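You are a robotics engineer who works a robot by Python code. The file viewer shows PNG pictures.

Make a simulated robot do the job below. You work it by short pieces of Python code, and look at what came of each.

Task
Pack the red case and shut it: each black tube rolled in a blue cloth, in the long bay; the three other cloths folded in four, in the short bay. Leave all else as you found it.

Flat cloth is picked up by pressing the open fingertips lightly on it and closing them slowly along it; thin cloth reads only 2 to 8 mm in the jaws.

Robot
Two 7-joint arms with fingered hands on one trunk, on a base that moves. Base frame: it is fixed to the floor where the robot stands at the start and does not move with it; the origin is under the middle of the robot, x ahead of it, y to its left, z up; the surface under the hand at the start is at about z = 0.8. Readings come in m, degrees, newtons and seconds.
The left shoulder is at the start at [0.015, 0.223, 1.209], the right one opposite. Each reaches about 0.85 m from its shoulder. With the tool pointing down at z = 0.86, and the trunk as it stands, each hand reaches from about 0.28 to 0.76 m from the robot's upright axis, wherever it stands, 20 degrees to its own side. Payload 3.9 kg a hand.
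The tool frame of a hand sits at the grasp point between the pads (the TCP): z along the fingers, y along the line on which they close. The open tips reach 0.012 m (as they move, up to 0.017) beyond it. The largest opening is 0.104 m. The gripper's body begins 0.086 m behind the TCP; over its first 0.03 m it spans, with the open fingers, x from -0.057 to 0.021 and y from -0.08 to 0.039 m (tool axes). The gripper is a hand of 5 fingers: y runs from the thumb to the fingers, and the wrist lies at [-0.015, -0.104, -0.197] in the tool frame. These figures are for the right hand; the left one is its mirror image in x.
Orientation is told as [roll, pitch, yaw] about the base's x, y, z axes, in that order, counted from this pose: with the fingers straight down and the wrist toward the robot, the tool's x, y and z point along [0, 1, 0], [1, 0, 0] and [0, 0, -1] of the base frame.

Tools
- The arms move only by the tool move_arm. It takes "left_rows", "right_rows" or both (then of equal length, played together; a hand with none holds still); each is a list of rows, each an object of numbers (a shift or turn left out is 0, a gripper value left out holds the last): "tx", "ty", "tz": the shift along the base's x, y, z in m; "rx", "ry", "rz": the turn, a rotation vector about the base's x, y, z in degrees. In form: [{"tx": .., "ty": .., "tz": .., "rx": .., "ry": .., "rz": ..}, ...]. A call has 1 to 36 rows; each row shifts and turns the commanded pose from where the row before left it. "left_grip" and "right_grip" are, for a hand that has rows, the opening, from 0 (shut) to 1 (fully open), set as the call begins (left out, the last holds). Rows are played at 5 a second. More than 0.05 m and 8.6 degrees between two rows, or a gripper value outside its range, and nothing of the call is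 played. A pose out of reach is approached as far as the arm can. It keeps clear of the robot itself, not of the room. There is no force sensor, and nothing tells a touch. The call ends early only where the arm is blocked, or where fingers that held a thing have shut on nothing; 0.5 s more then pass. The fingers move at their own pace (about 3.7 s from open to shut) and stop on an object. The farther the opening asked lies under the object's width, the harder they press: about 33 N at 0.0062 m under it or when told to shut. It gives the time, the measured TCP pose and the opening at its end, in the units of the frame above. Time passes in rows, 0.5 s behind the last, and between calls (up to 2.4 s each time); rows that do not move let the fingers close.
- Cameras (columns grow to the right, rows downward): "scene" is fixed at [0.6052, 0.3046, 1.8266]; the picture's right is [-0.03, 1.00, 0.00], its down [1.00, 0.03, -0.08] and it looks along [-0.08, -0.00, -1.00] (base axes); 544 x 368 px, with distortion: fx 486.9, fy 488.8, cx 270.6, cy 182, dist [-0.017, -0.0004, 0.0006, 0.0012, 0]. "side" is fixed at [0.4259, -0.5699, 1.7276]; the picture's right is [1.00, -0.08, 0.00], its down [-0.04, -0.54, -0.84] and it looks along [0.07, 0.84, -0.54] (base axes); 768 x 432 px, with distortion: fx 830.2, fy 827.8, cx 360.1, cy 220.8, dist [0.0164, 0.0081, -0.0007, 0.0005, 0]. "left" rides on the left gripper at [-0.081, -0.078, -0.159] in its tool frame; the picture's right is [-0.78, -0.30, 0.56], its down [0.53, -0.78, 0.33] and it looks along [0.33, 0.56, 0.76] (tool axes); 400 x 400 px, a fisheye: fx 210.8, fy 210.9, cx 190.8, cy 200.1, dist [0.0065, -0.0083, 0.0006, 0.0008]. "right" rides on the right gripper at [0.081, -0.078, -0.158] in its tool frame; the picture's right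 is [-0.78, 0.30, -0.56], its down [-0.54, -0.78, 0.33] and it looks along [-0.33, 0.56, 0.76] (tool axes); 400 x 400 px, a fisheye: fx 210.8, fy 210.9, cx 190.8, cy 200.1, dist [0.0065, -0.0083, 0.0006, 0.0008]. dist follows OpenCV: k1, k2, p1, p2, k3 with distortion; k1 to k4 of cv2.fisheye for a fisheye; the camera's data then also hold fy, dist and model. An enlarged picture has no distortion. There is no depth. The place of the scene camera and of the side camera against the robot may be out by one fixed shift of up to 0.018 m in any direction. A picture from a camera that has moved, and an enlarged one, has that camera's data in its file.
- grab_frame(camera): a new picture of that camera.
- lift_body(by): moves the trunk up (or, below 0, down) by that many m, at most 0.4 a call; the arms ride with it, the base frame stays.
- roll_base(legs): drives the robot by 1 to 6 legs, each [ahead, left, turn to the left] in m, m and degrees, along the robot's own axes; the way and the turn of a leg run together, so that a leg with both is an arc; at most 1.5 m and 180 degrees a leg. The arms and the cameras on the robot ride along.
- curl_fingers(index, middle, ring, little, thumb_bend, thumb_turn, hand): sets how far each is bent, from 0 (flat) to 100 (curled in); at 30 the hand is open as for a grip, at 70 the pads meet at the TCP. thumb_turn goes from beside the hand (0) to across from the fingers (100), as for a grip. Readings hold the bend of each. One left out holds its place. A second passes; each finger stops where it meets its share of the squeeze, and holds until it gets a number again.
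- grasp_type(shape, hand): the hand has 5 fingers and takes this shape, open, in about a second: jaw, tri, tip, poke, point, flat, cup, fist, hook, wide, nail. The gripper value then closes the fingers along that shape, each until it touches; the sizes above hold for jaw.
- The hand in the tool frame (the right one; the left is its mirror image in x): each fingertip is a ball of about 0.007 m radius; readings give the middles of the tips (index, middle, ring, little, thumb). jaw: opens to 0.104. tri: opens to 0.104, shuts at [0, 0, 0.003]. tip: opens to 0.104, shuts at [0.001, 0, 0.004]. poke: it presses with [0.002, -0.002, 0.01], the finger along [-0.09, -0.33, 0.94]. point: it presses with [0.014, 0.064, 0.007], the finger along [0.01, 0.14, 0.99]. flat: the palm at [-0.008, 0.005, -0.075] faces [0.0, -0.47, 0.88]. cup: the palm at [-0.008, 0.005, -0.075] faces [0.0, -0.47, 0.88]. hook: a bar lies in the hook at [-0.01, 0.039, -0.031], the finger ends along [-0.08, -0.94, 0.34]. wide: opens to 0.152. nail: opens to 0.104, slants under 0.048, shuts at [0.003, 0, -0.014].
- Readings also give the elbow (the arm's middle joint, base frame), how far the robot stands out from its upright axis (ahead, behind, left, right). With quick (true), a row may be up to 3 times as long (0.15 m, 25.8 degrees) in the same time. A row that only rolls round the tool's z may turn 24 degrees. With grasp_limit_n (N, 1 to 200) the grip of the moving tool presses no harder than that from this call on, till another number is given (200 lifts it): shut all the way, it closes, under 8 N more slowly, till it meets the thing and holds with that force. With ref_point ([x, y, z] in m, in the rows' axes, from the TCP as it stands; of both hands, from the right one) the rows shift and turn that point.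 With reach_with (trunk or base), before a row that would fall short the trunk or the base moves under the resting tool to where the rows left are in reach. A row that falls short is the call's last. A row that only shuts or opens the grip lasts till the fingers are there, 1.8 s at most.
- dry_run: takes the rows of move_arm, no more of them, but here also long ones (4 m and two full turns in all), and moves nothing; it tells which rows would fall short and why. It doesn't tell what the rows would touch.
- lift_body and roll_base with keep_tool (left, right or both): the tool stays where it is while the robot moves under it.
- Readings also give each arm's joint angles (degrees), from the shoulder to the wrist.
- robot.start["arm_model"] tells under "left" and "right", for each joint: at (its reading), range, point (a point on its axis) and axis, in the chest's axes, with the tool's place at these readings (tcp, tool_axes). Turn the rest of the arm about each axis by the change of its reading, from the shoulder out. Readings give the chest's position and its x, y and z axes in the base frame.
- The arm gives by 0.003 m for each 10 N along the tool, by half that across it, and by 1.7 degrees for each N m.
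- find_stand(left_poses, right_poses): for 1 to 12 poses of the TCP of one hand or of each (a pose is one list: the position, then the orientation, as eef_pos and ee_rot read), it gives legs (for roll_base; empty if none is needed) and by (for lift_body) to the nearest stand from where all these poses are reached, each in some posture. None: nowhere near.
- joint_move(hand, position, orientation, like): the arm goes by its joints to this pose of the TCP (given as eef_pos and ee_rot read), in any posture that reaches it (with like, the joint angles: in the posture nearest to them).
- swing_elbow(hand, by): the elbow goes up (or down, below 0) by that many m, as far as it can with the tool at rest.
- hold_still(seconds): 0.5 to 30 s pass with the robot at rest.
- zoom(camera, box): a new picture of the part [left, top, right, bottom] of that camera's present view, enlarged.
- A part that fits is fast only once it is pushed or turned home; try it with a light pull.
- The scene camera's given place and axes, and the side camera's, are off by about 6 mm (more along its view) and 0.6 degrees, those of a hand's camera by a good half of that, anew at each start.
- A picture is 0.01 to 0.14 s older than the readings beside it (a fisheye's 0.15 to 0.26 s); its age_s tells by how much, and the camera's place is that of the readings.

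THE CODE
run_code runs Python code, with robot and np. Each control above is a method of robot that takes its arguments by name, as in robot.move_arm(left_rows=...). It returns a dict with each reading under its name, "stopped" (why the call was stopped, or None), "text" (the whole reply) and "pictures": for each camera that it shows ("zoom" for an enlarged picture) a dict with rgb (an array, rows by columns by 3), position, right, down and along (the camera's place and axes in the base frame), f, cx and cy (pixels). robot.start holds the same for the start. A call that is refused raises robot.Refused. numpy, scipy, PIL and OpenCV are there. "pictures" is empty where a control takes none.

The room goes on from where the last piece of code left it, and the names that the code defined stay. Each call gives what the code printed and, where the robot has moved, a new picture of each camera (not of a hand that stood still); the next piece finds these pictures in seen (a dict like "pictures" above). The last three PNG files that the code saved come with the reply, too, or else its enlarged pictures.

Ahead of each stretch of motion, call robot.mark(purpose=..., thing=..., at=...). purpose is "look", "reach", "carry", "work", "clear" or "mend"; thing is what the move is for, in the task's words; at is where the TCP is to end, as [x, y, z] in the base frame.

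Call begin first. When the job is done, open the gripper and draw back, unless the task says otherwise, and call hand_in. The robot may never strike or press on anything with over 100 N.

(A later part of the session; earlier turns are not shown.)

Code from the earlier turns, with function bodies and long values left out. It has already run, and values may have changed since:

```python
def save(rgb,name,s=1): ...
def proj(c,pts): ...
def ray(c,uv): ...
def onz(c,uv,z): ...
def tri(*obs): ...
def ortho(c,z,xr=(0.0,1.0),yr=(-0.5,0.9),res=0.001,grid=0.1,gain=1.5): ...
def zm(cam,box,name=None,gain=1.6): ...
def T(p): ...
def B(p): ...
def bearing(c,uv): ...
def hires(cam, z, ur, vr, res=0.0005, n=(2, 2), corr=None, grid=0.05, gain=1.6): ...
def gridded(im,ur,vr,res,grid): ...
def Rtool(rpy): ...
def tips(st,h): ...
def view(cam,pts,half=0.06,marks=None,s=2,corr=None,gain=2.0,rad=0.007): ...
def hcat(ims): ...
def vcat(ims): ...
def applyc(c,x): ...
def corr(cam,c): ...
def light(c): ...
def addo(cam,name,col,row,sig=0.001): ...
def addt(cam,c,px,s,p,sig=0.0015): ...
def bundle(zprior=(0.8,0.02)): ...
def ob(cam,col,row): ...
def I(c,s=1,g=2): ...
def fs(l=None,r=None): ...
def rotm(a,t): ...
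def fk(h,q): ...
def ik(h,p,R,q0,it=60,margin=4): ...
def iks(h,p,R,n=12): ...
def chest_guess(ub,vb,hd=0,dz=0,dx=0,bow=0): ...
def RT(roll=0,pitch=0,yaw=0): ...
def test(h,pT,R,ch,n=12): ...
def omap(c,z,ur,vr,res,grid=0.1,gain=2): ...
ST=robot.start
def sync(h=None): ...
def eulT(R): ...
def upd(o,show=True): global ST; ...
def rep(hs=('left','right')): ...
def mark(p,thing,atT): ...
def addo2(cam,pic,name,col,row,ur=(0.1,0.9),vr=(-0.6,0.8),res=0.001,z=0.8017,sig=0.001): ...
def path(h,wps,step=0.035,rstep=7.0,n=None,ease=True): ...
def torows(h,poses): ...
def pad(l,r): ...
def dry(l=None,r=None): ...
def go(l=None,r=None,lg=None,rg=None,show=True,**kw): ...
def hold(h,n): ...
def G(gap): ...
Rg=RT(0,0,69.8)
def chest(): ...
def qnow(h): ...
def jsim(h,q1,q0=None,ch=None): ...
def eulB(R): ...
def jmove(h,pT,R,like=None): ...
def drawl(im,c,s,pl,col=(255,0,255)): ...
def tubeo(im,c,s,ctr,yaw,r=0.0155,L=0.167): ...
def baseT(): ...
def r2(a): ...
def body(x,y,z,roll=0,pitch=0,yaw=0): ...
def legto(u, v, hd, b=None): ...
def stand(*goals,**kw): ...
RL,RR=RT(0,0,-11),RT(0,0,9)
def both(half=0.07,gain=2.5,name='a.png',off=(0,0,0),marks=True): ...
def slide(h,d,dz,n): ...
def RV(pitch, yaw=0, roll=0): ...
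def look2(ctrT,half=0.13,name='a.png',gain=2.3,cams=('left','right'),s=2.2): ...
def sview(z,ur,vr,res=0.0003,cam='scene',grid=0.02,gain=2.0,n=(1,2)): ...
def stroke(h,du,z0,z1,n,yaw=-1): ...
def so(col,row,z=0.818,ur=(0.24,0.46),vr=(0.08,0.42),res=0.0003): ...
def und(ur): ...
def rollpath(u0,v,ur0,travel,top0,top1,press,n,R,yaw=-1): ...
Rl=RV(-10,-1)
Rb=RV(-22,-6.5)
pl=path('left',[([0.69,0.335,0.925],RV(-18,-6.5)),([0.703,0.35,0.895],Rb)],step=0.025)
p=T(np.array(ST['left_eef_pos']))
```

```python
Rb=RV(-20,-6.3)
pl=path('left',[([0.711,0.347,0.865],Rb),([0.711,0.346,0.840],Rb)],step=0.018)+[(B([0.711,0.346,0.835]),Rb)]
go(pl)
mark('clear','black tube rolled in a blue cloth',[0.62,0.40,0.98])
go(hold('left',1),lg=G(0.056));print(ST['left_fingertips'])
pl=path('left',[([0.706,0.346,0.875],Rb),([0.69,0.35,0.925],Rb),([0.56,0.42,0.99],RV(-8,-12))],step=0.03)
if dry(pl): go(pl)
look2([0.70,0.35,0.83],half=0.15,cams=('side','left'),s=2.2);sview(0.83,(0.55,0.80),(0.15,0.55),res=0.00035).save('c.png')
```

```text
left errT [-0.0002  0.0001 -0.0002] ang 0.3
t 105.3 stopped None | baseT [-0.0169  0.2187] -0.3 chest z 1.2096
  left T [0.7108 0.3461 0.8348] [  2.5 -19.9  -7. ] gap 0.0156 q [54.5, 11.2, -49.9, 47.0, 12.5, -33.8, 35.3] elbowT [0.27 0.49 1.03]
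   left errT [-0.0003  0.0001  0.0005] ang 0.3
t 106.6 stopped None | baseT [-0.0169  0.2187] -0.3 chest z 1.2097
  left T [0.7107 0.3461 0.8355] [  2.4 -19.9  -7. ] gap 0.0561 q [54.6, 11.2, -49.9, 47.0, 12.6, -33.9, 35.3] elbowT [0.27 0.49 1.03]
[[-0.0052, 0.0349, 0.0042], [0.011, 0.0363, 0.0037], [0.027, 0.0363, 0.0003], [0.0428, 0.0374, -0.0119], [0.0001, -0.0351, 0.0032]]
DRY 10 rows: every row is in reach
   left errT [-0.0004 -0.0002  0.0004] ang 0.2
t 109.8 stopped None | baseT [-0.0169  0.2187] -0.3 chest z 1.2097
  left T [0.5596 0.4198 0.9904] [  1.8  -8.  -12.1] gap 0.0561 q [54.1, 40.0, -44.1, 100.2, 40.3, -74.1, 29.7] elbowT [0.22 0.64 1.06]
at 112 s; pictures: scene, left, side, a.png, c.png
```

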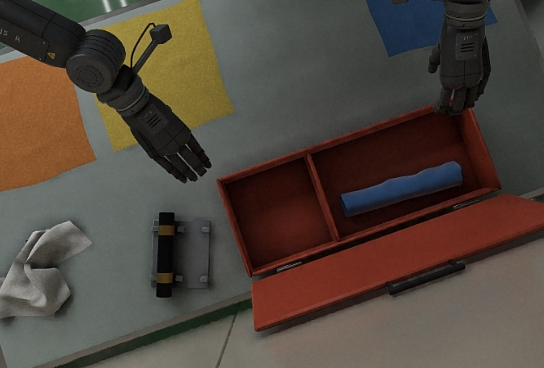

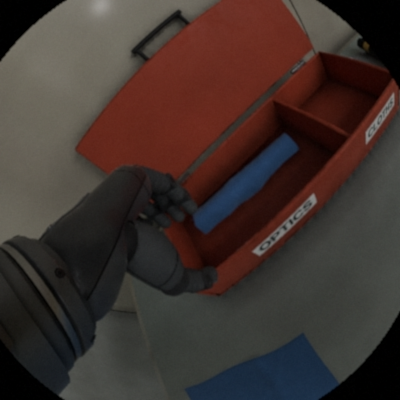

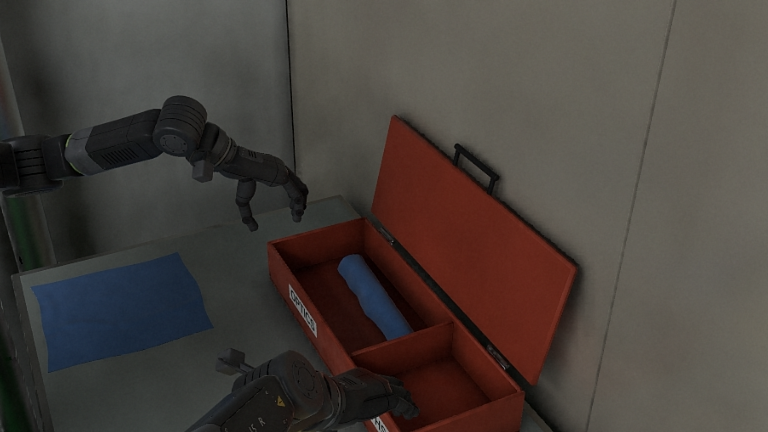

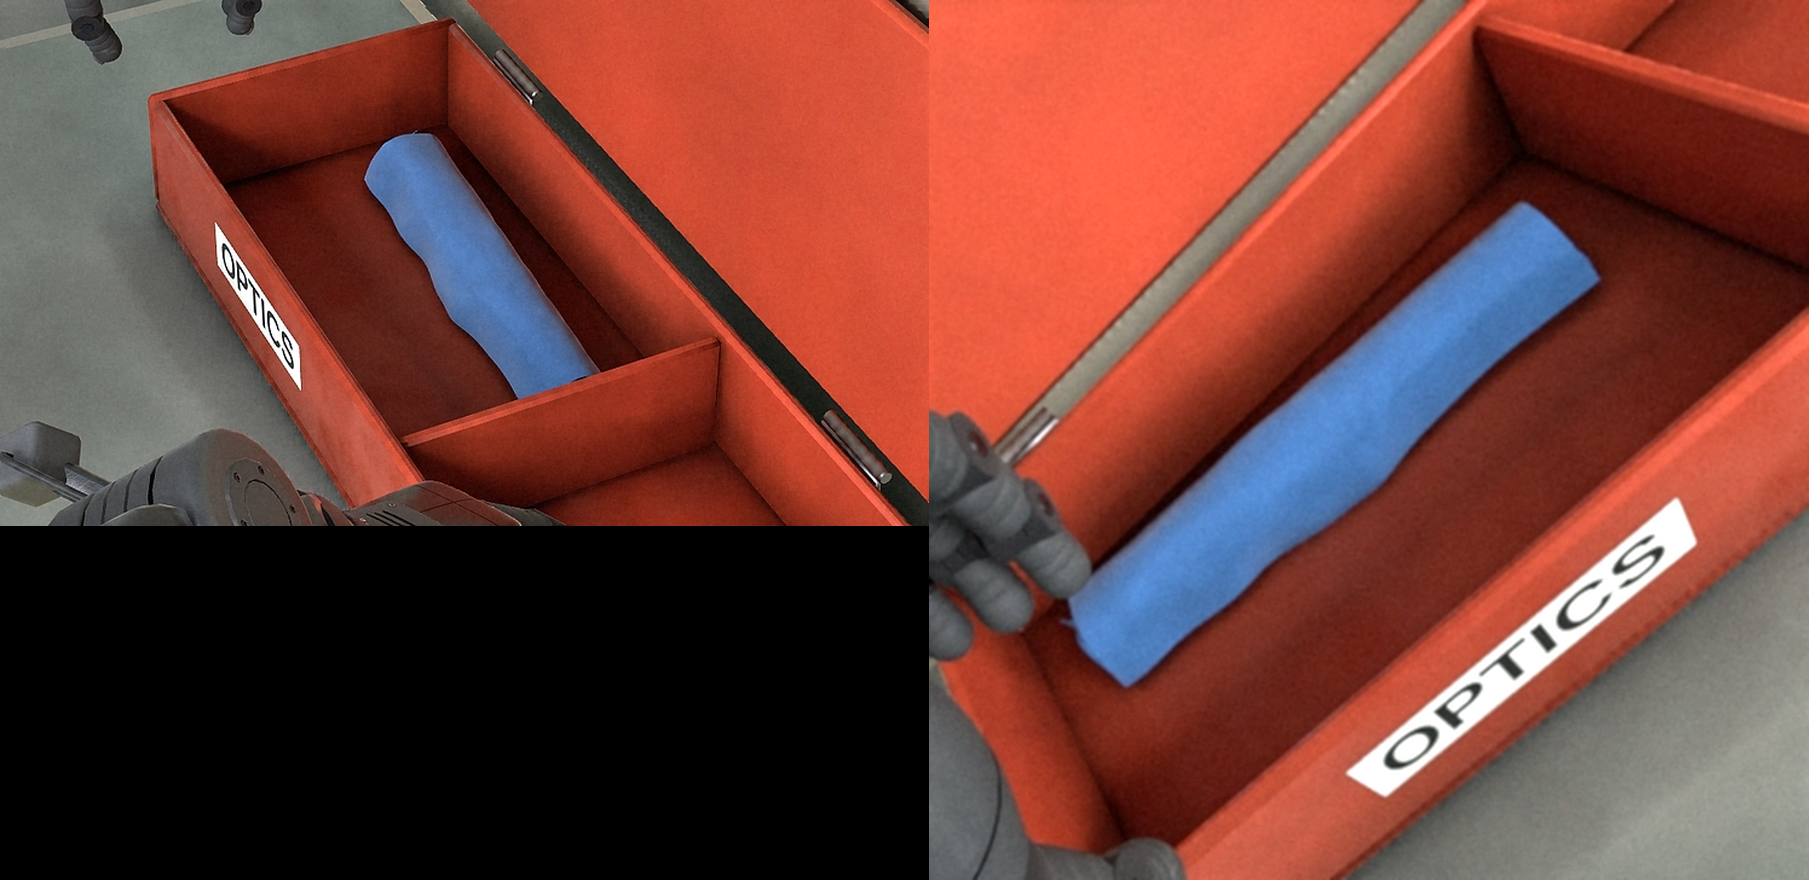

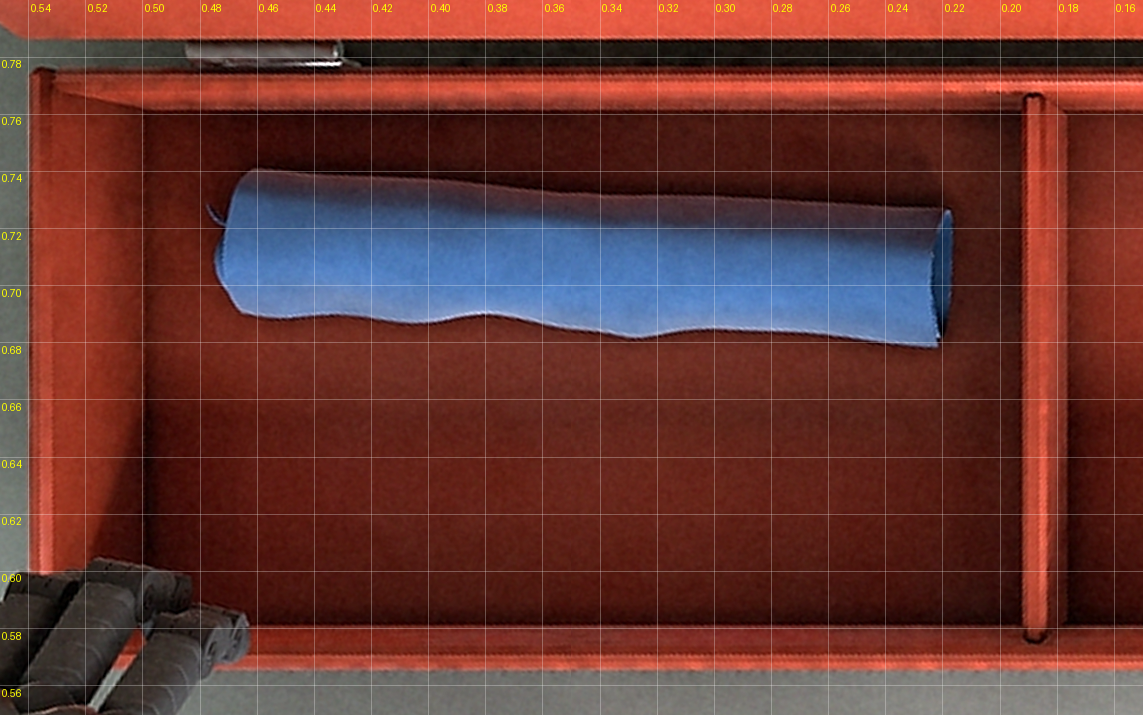

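```python
mark('reach','black tube',[0.676,-0.154,0.824])
stand((-0.012,0.03,21))
t2=T(np.array([0.6865,0.0975,0.824]))
pr=path('right',[([0.655,-0.13,0.915],Rg),(t2+[0,0,0.045],Rg)],step=0.03)
if dry(r=pr+[(B(t2+[0,0,0.02]),Rg),(B(t2),Rg)]):
    go(r=pr,rg=G(0.048))
im,c=view('right',B(t2),0.11,tips(ST,'right'),s=2.4,corr=corr,gain=3)
tubeo(im,c,2.4,B(t2)-[0,0,0.001],0.7);im.save('a.png')
```

```text
t 113.8 stopped None | baseT [-0.0163  0.0328] 21.3 chest z 1.2097
  left T [0.4501 0.4262 0.9908] [ 1.9 -8.   9.3] gap 0.0561 q [54.1, 40.0, -44.1, 100.2, 40.3, -74.1, 29.8] elbowT [0.05 0.51 1.06]
  right T [ 0.5597 -0.0173  0.9491] [-4.  -9.2 46.9] gap 0.0966 q [105.3, 60.2, -123.4, 109.3, 51.2, -30.4, 47.7] elbowT [ 0.34 -0.37  1.24]
DRY 10 rows: every row is in reach
   right errT [-0.0009  0.0011 -0.0001] ang 0.1
t 116.1 stopped None | baseT [-0.0164  0.0328] 21.3 chest z 1.2095
  right T [ 0.6752 -0.1527  0.8689] [ 0.1  0.  69.8] gap 0.0476 q [80.5, 51.0, -101.9, 47.8, 135.8, -52.4, -70.9] elbowT [ 0.37 -0.32  1.16]
at 116 s; pictures: scene, right, left, side, a.png
```

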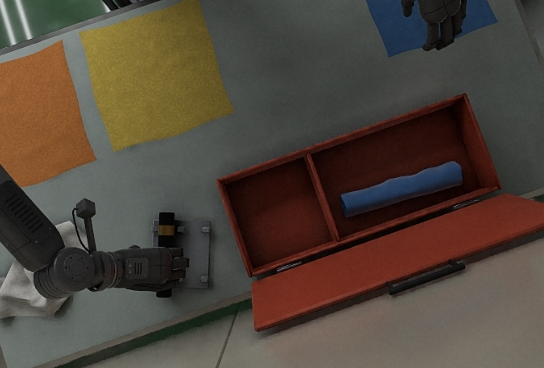

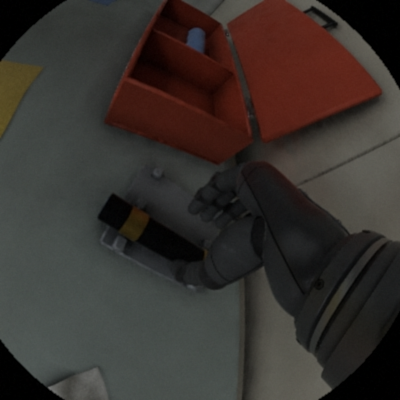

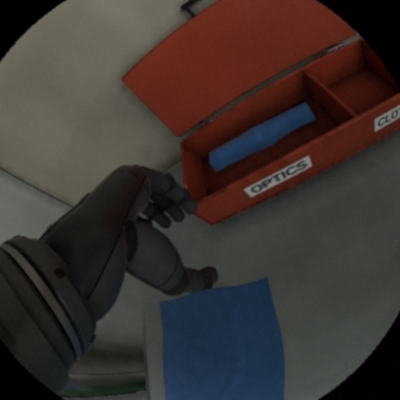

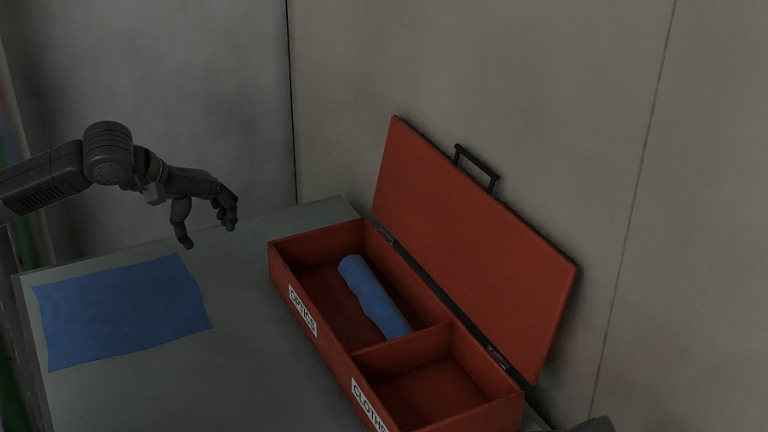

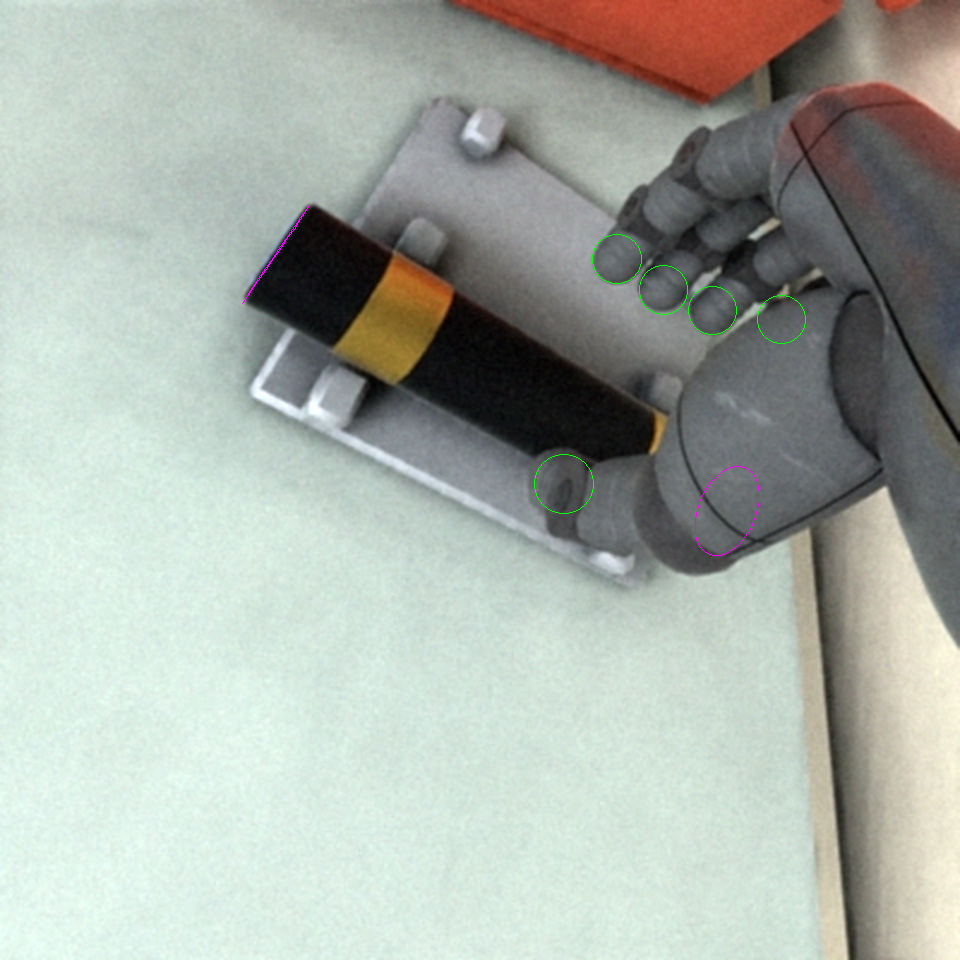

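```python
go(r=path('right',[(t2,Rg)],step=0.015))
go(r=hold('right',1),rg=0,grasp_limit_n=15);print(ST['right_fingertips'])
ft=np.array(ST['right_fingertips'])
if 0.036<ft[0,1]-ft[4,1]<0.05:
    mark('carry','black tube',[0.265,0.552,0.818])
    pr=path('right',[(t2+[0,0,0.035],Rg),(t2+[-0.04,0.01,0.12],Rg),([0.52,0.10,0.97],RT(0,0,42)),body(0.49,0.14,0.96,0,0,-10.5)],step=0.036)
    pl=path('left',[body(0.577,0.396,0.98,0,0,-22)],n=len(pr)-5)
    if dry(pl,pr): go(pl,pr,lg=G(0.038))
    print(ST['stands out'])
```

```text
right errT [-0.      0.0011  0.0004] ang 0.1
t 118.0 stopped None | baseT [-0.0164  0.0328] 21.3 chest z 1.2095
  right T [ 0.6761 -0.1527  0.8244] [ 0.   0.1 69.7] gap 0.0476 q [73.8, 47.0, -98.1, 40.4, 137.6, -51.9, -76.4] elbowT [ 0.37 -0.3   1.14]
   right errT [0.0001 0.0007 0.0006] ang 0.1
t 119.7 stopped None | baseT [-0.0164  0.0328] 21.3 chest z 1.2095
  right T [ 0.6762 -0.1531  0.8246] [ 0.   0.1 69.7] gap 0.0282 q [73.8, 47.1, -98.1, 40.5, 137.5, -51.9, -76.4] elbowT [ 0.37 -0.3   1.14]
[[0.0059, 0.0195, 0.0038], [-0.01, 0.0203, 0.0042], [-0.028, 0.0196, 0.0], [-0.0437, 0.0178, -0.0117], [0.0009, -0.0231, 0.0033]]
DRY 22 rows: every row is in reach
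   left errT [-0.0011  0.0022 -0.0006] ang 0.2
   right errT [-0.001   0.0007  0.0011] ang 0.0
t 125.5 stopped None | baseT [-0.0164  0.0328] 21.3 chest z 1.2099
  left T [0.3762 0.6136 0.9794] [ 0.  -0.1 -0.5] gap 0.0388 q [55.1, 53.8, -36.3, 75.9, 72.0, -69.9, -13.6] elbowT [-0.01  0.54  1.1 ]
  right T [0.3883 0.342  0.9611] [ 0.   0.  10.8] gap 0.0248 q [90.7, -9.9, -98.9, 75.2, 55.0, -86.2, 99.6] elbowT [0.35 0.01 1.2 ]
[0.64, 0.35, 0.56, 0.28]
at 126 s; pictures: scene, right, left, side
```

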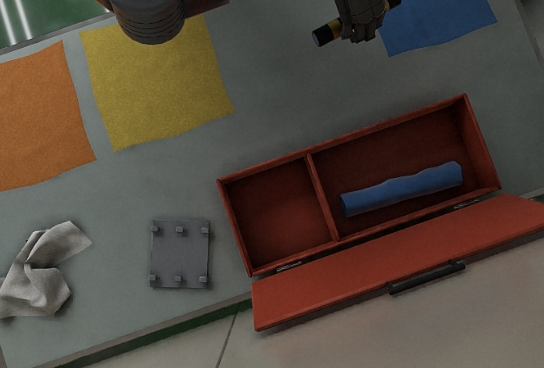

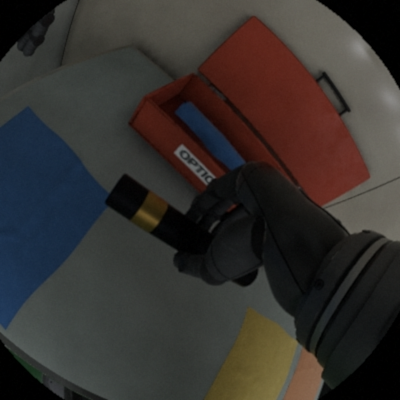

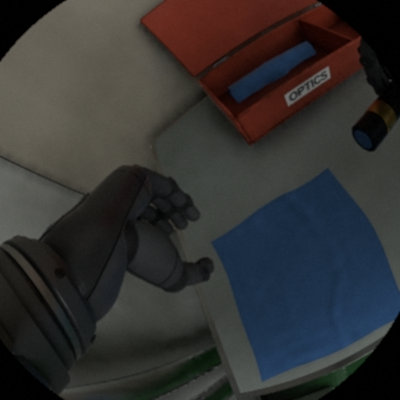

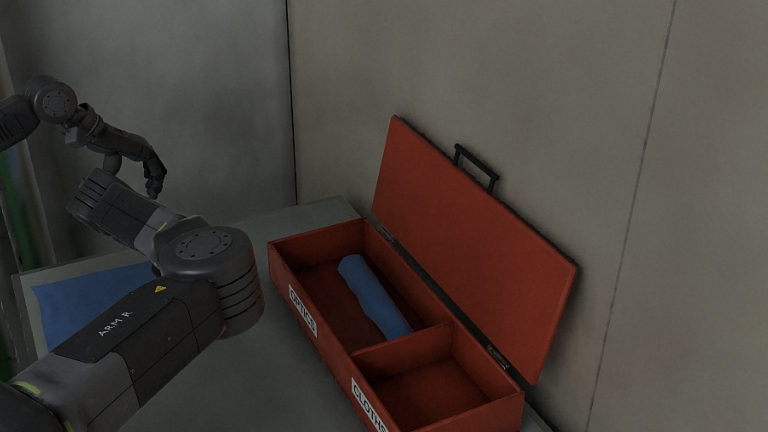

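```python
stand((-0.17,0.30,10))
p=np.array(ST['right_eef_pos']);yw=ST['right_ee_rot'][2]+90-1.2
ims=[]
for cam,s in (('left',2),('side',1.4)):
    im,c=view(cam,p,0.12,tips(ST,'right'),s=s,corr=corr,gain=2.2);tubeo(im,c,s,p+[0,0,-0.001],yw);ims.append(im)
hcat(ims).save('a.png')
im,c=view('right',p,0.11,tips(ST,'right'),s=2.2,corr=corr,gain=2.5);tubeo(im,c,2.2,p+[0,0,-0.001],yw);im.save('b.png')
hires('right',0.802,(0.12,0.48),(0.38,0.76),res=0.0005,n=(2,2),corr=corr,grid=0.02).save('c.png')
```

```text
t 128.5 stopped None | baseT [-0.1672  0.3041] 9.7 chest z 1.2099
  left T [0.33   0.7975 0.9793] [  0.   -0.1 -12.1] gap 0.0388 q [55.2, 53.8, -36.4, 76.0, 71.9, -69.9, -13.5] elbowT [-0.06  0.81  1.1 ]
  right T [0.2878 0.5296 0.9605] [ 0.   0.  -0.7] gap 0.0252 q [90.6, -9.9, -99.0, 75.1, 54.9, -86.1, 99.6] elbowT [0.19 0.21 1.2 ]
at 129 s; pictures: scene, right, left, side, a.png, b.png, c.png
```

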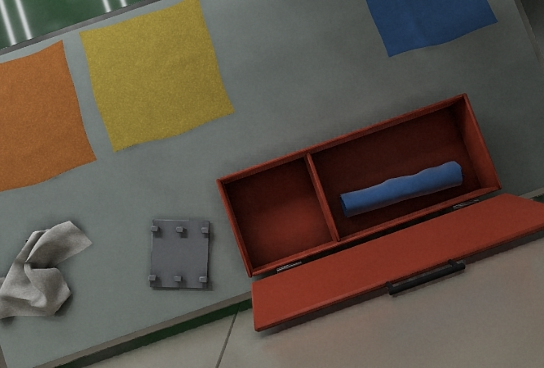

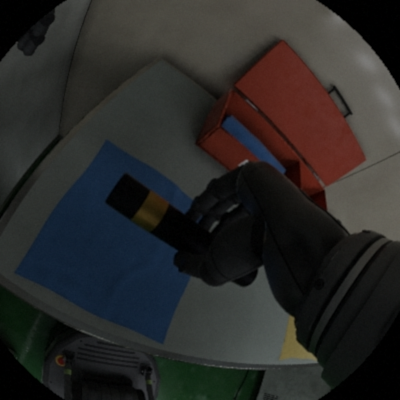

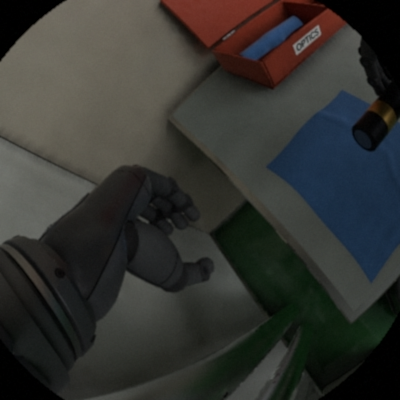

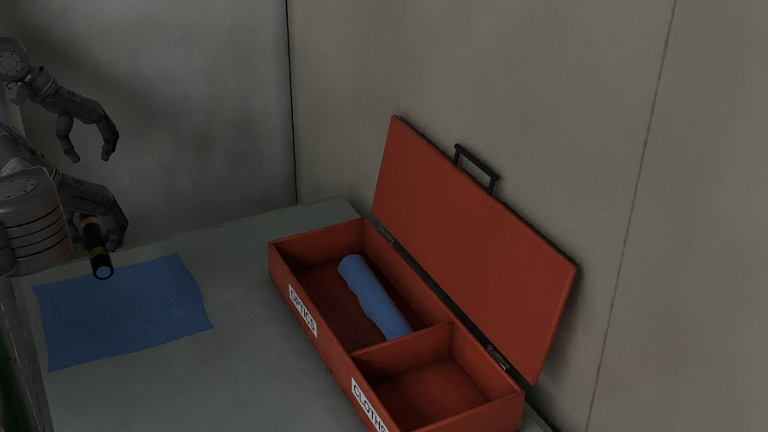

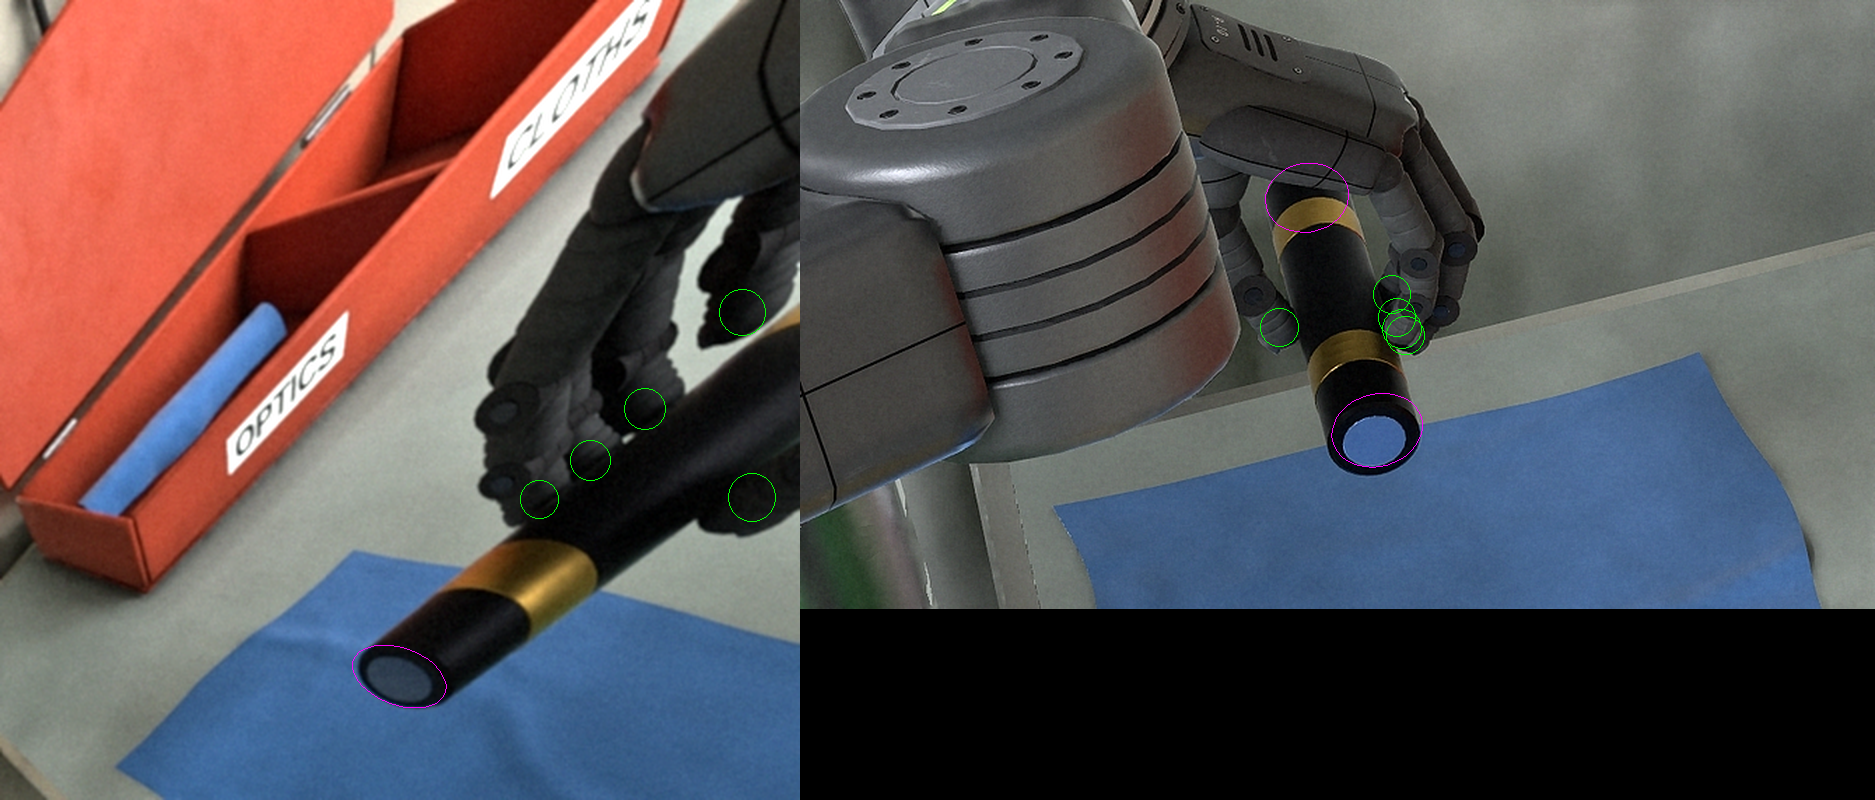

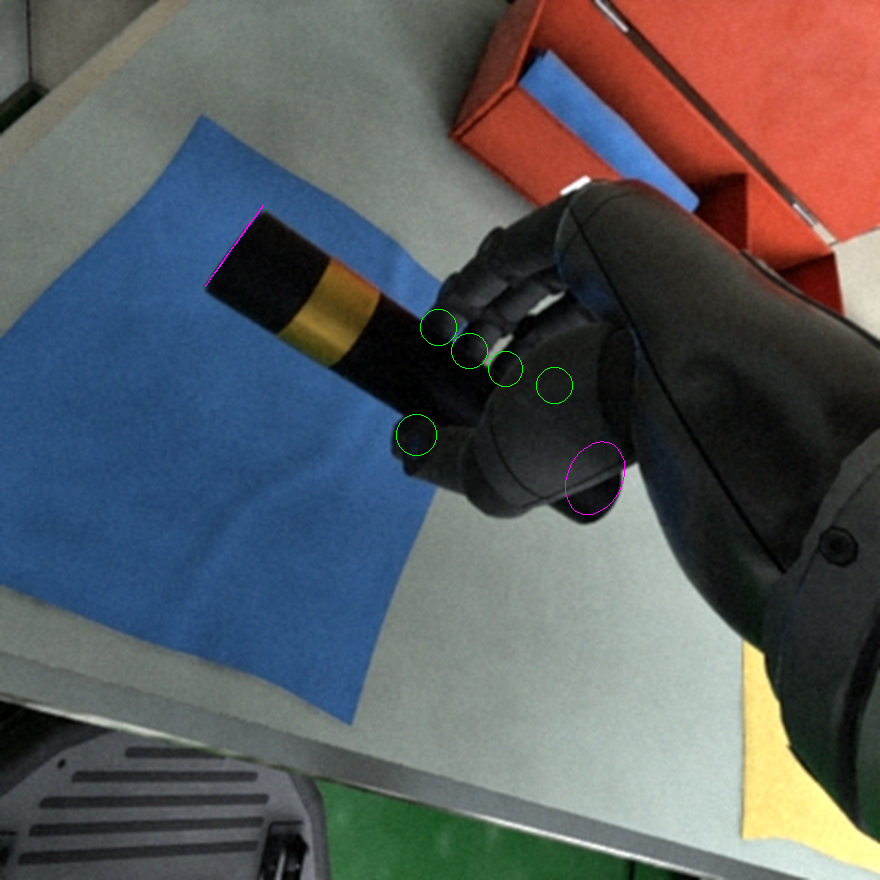

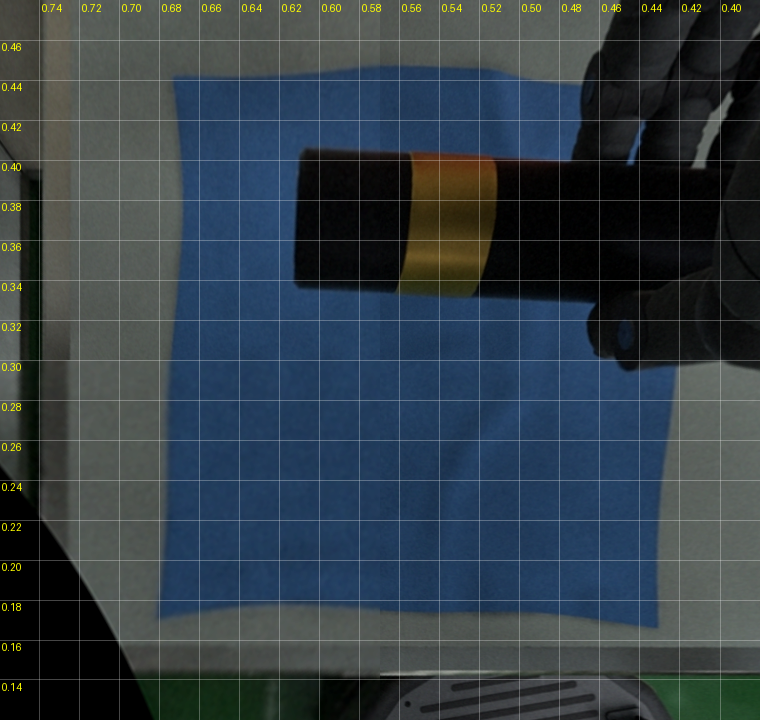

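```python
R_=RT(0,0,0)
pr=path('right',[([0.272,0.553,0.87],R_),([0.268,0.555,0.828],R_)],step=0.027)+[(B([0.268,0.555,0.821]),R_),(B([0.268,0.555,0.8172]),R_)]
pL=np.array([0.209,0.663,0.811]);pR=np.array([0.205,0.450,0.811])
if dry(r=pr):
    go(r=pr)
    mark('clear','black tube',[0.268,0.555,0.86])
    go(r=hold('right',1),rg=G(0.044))
    mark('reach','blue cloth',pR)
    pr=path('right',[([0.268,0.555,0.858],R_),([0.235,0.49,0.868],RT(0,0,6)),(pR+[0,0,0.025],RR),(pR+[0,0,0.006],RR)],n=12)
    pl=path('left',[([0.25,0.75,0.93],RT(0,0,-14)),([0.21,0.685,0.87],RT(0,0,-12)),(pL+[0,0,0.025],RL),(pL+[0,0,0.006],RL)],n=12)
    pr+=[(B(pR+[0,0,0.002]),RR),(B(pR),RR)];pl+=[(B(pL+[0,0,0.002]),RL),(B(pL),RL)]
    if dry(pl,pr):
        go(pl[:10],pr[:10],lg=G(0.040),rg=G(0.042));rest=(pl[10:],pr[10:])
        both(0.11,off=(0.02,0,-0.02))
```

```text
DRY 8 rows: every row is in reach
   right errT [0.0002 0.0001 0.0018] ang 0.2
t 130.4 stopped None | baseT [-0.1671  0.304 ] 9.7 chest z 1.2094
  right T [0.2682 0.5551 0.819 ] [-0.1  0.1 -0.2] gap 0.0252 q [65.2, -16.4, -94.0, 59.9, 29.2, -82.1, 94.6] elbowT [0.14 0.24 1.07]
   right errT [-0.0006 -0.0002  0.0002] ang 0.3
t 131.8 stopped None | baseT [-0.1672  0.3041] 9.7 chest z 1.2094
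  right T [0.2674 0.5548 0.8174] [-0.2  0.2 -0.2] gap 0.0415 q [65.0, -16.3, -94.0, 60.0, 29.2, -82.1, 94.7] elbowT [0.14 0.24 1.07]
DRY 14 rows: every row is in reach
   left errT [-0.001  -0.0004  0.0003] ang 0.1
   right errT [-0.0009  0.0003  0.0004] ang 0.3
t 134.5 stopped None | baseT [-0.1672  0.3041] 9.7 chest z 1.2097
  left T [0.2074 0.6701 0.8534] [  0.1  -0.1 -11.5] gap 0.0408 q [22.6, 64.4, -37.3, 112.9, 51.3, -52.0, 19.3] elbowT [-0.17  0.82  1.07]
  right T [0.2054 0.4519 0.8433] [ 0.2 -0.2  8.6] gap 0.0411 q [66.2, 5.0, -96.9, 100.5, 27.2, -92.2, 99.7] elbowT [0.18 0.13 1.07]
at 134 s; pictures: scene, right, left, side, a.png
```

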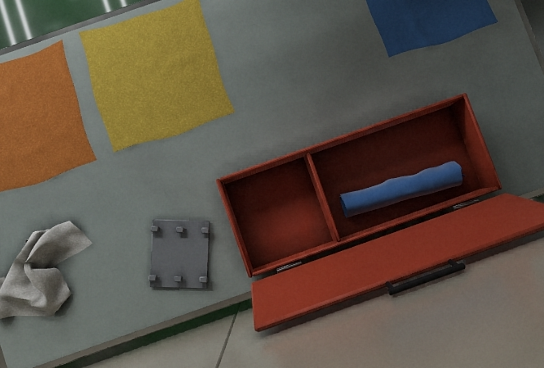

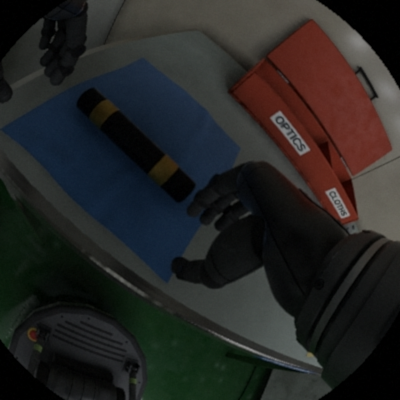

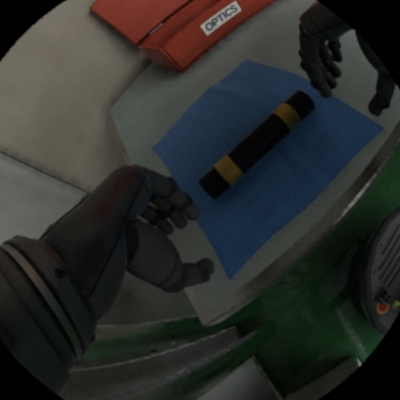

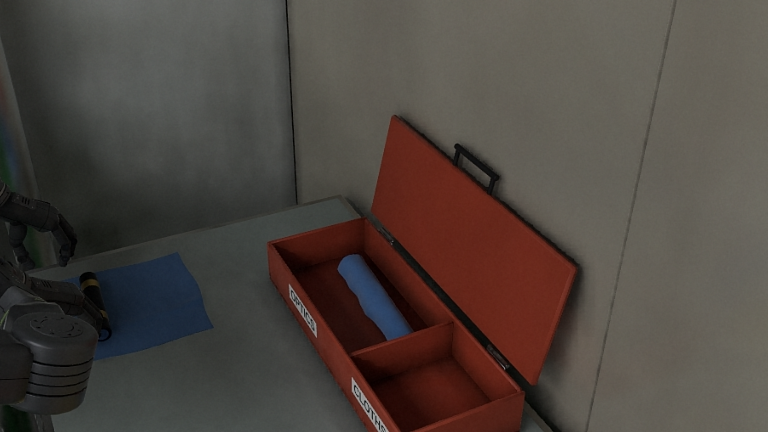

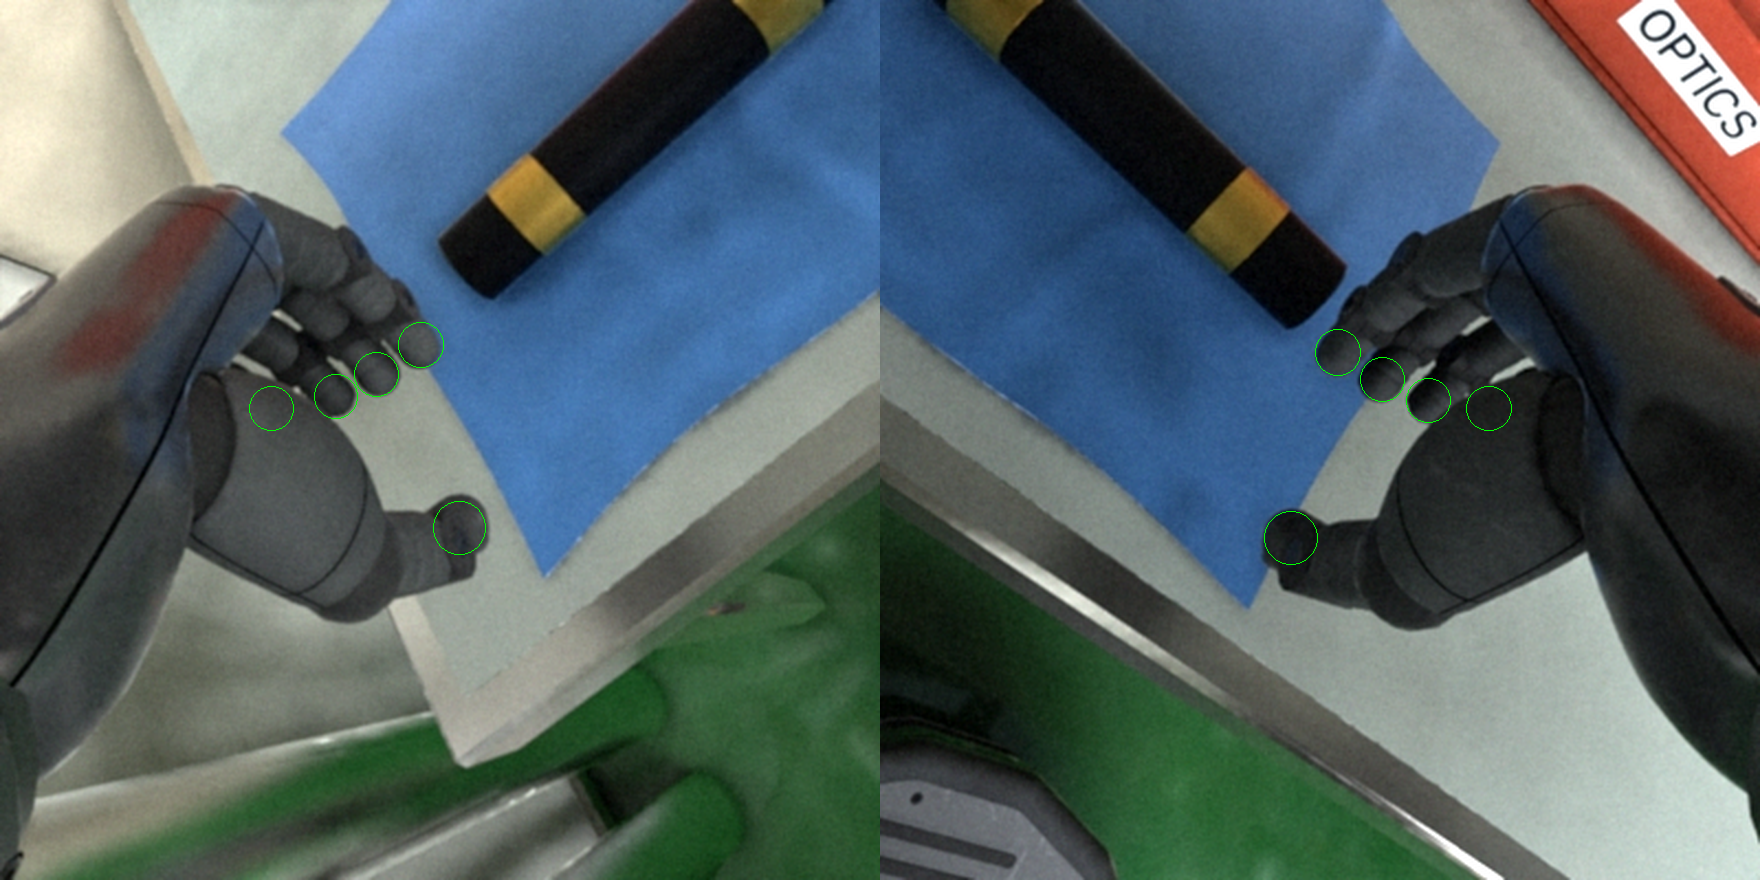

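```python
vcat([sview(0.818,(0.22,0.32),(0.40,0.72),cam=k) for k in ('left','right')]).save('b.png')
go(*rest)
mark('work','blue cloth',[0.223,0.453,0.8102])
pl=slide('left',0.019,-0.0008,7);pr=slide('right',0.019,-0.0008,7)
go(pl+pl[-1:],pr+pr[-1:],lg=0,rg=0,grasp_limit_n=200)
for h in ('left','right'): print(T(tips(ST,h)),ST[h+'_bend'])
both(0.09)
vcat([sview(0.818,(0.19,0.32),(0.40,0.72),cam=k) for k in ('left','right')]).save('c.png')
```

```text
left errT [-0.0007 -0.0005  0.001 ] ang 0.2
   right errT [-0.0011 -0.      0.0015] ang 0.2
t 136.4 stopped None | baseT [-0.1672  0.3041] 9.7 chest z 1.2097
  left T [0.2083 0.6625 0.812 ] [  0.1  -0.2 -11. ] gap 0.0411 q [19.8, 60.5, -39.1, 109.1, 45.8, -48.6, 19.9] elbowT [-0.17  0.81  1.05]
  right T [0.2039 0.45   0.8125] [ 0.1 -0.1  9.1] gap 0.0428 q [63.3, 5.0, -98.9, 97.7, 24.1, -88.9, 99.8] elbowT [0.17 0.12 1.05]
   left errT [ 0.0003 -0.0004  0.0031] ang 0.3
   right errT [-0.0006  0.0006  0.0026] ang 0.3
t 138.6 stopped None | baseT [-0.1672  0.3041] 9.7 chest z 1.2097
  left T [0.228  0.6589 0.8133] [  0.1  -0.3 -11. ] gap 0.0 q [23.2, 57.2, -39.9, 106.0, 46.3, -50.5, 17.9] elbowT [-0.15  0.8   1.04]
  right T [0.2232 0.4535 0.8128] [ 0.2 -0.2  9.1] gap 0.0 q [63.8, 5.0, -97.8, 94.5, 24.8, -86.3, 97.5] elbowT [0.17 0.12 1.06]
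[[0.2308 0.652  0.8086]
 [0.2312 0.67   0.809 ]
 [0.2329 0.685  0.8128]
 [0.2386 0.7009 0.8253]
 [0.2176 0.6609 0.8089]] [69.0, 71.0, 72.0, 72.0, 70.0, 100.0]
[[0.2253 0.4593 0.8076]
 [0.2279 0.4417 0.8089]
 [0.2264 0.4266 0.8126]
 [0.2327 0.4109 0.8243]
 [0.2153 0.451  0.8092]] [70.0, 71.0, 72.0, 72.0, 70.0, 100.0]
at 140 s; pictures: scene, right, left, side, b.png, a.png, c.png
```

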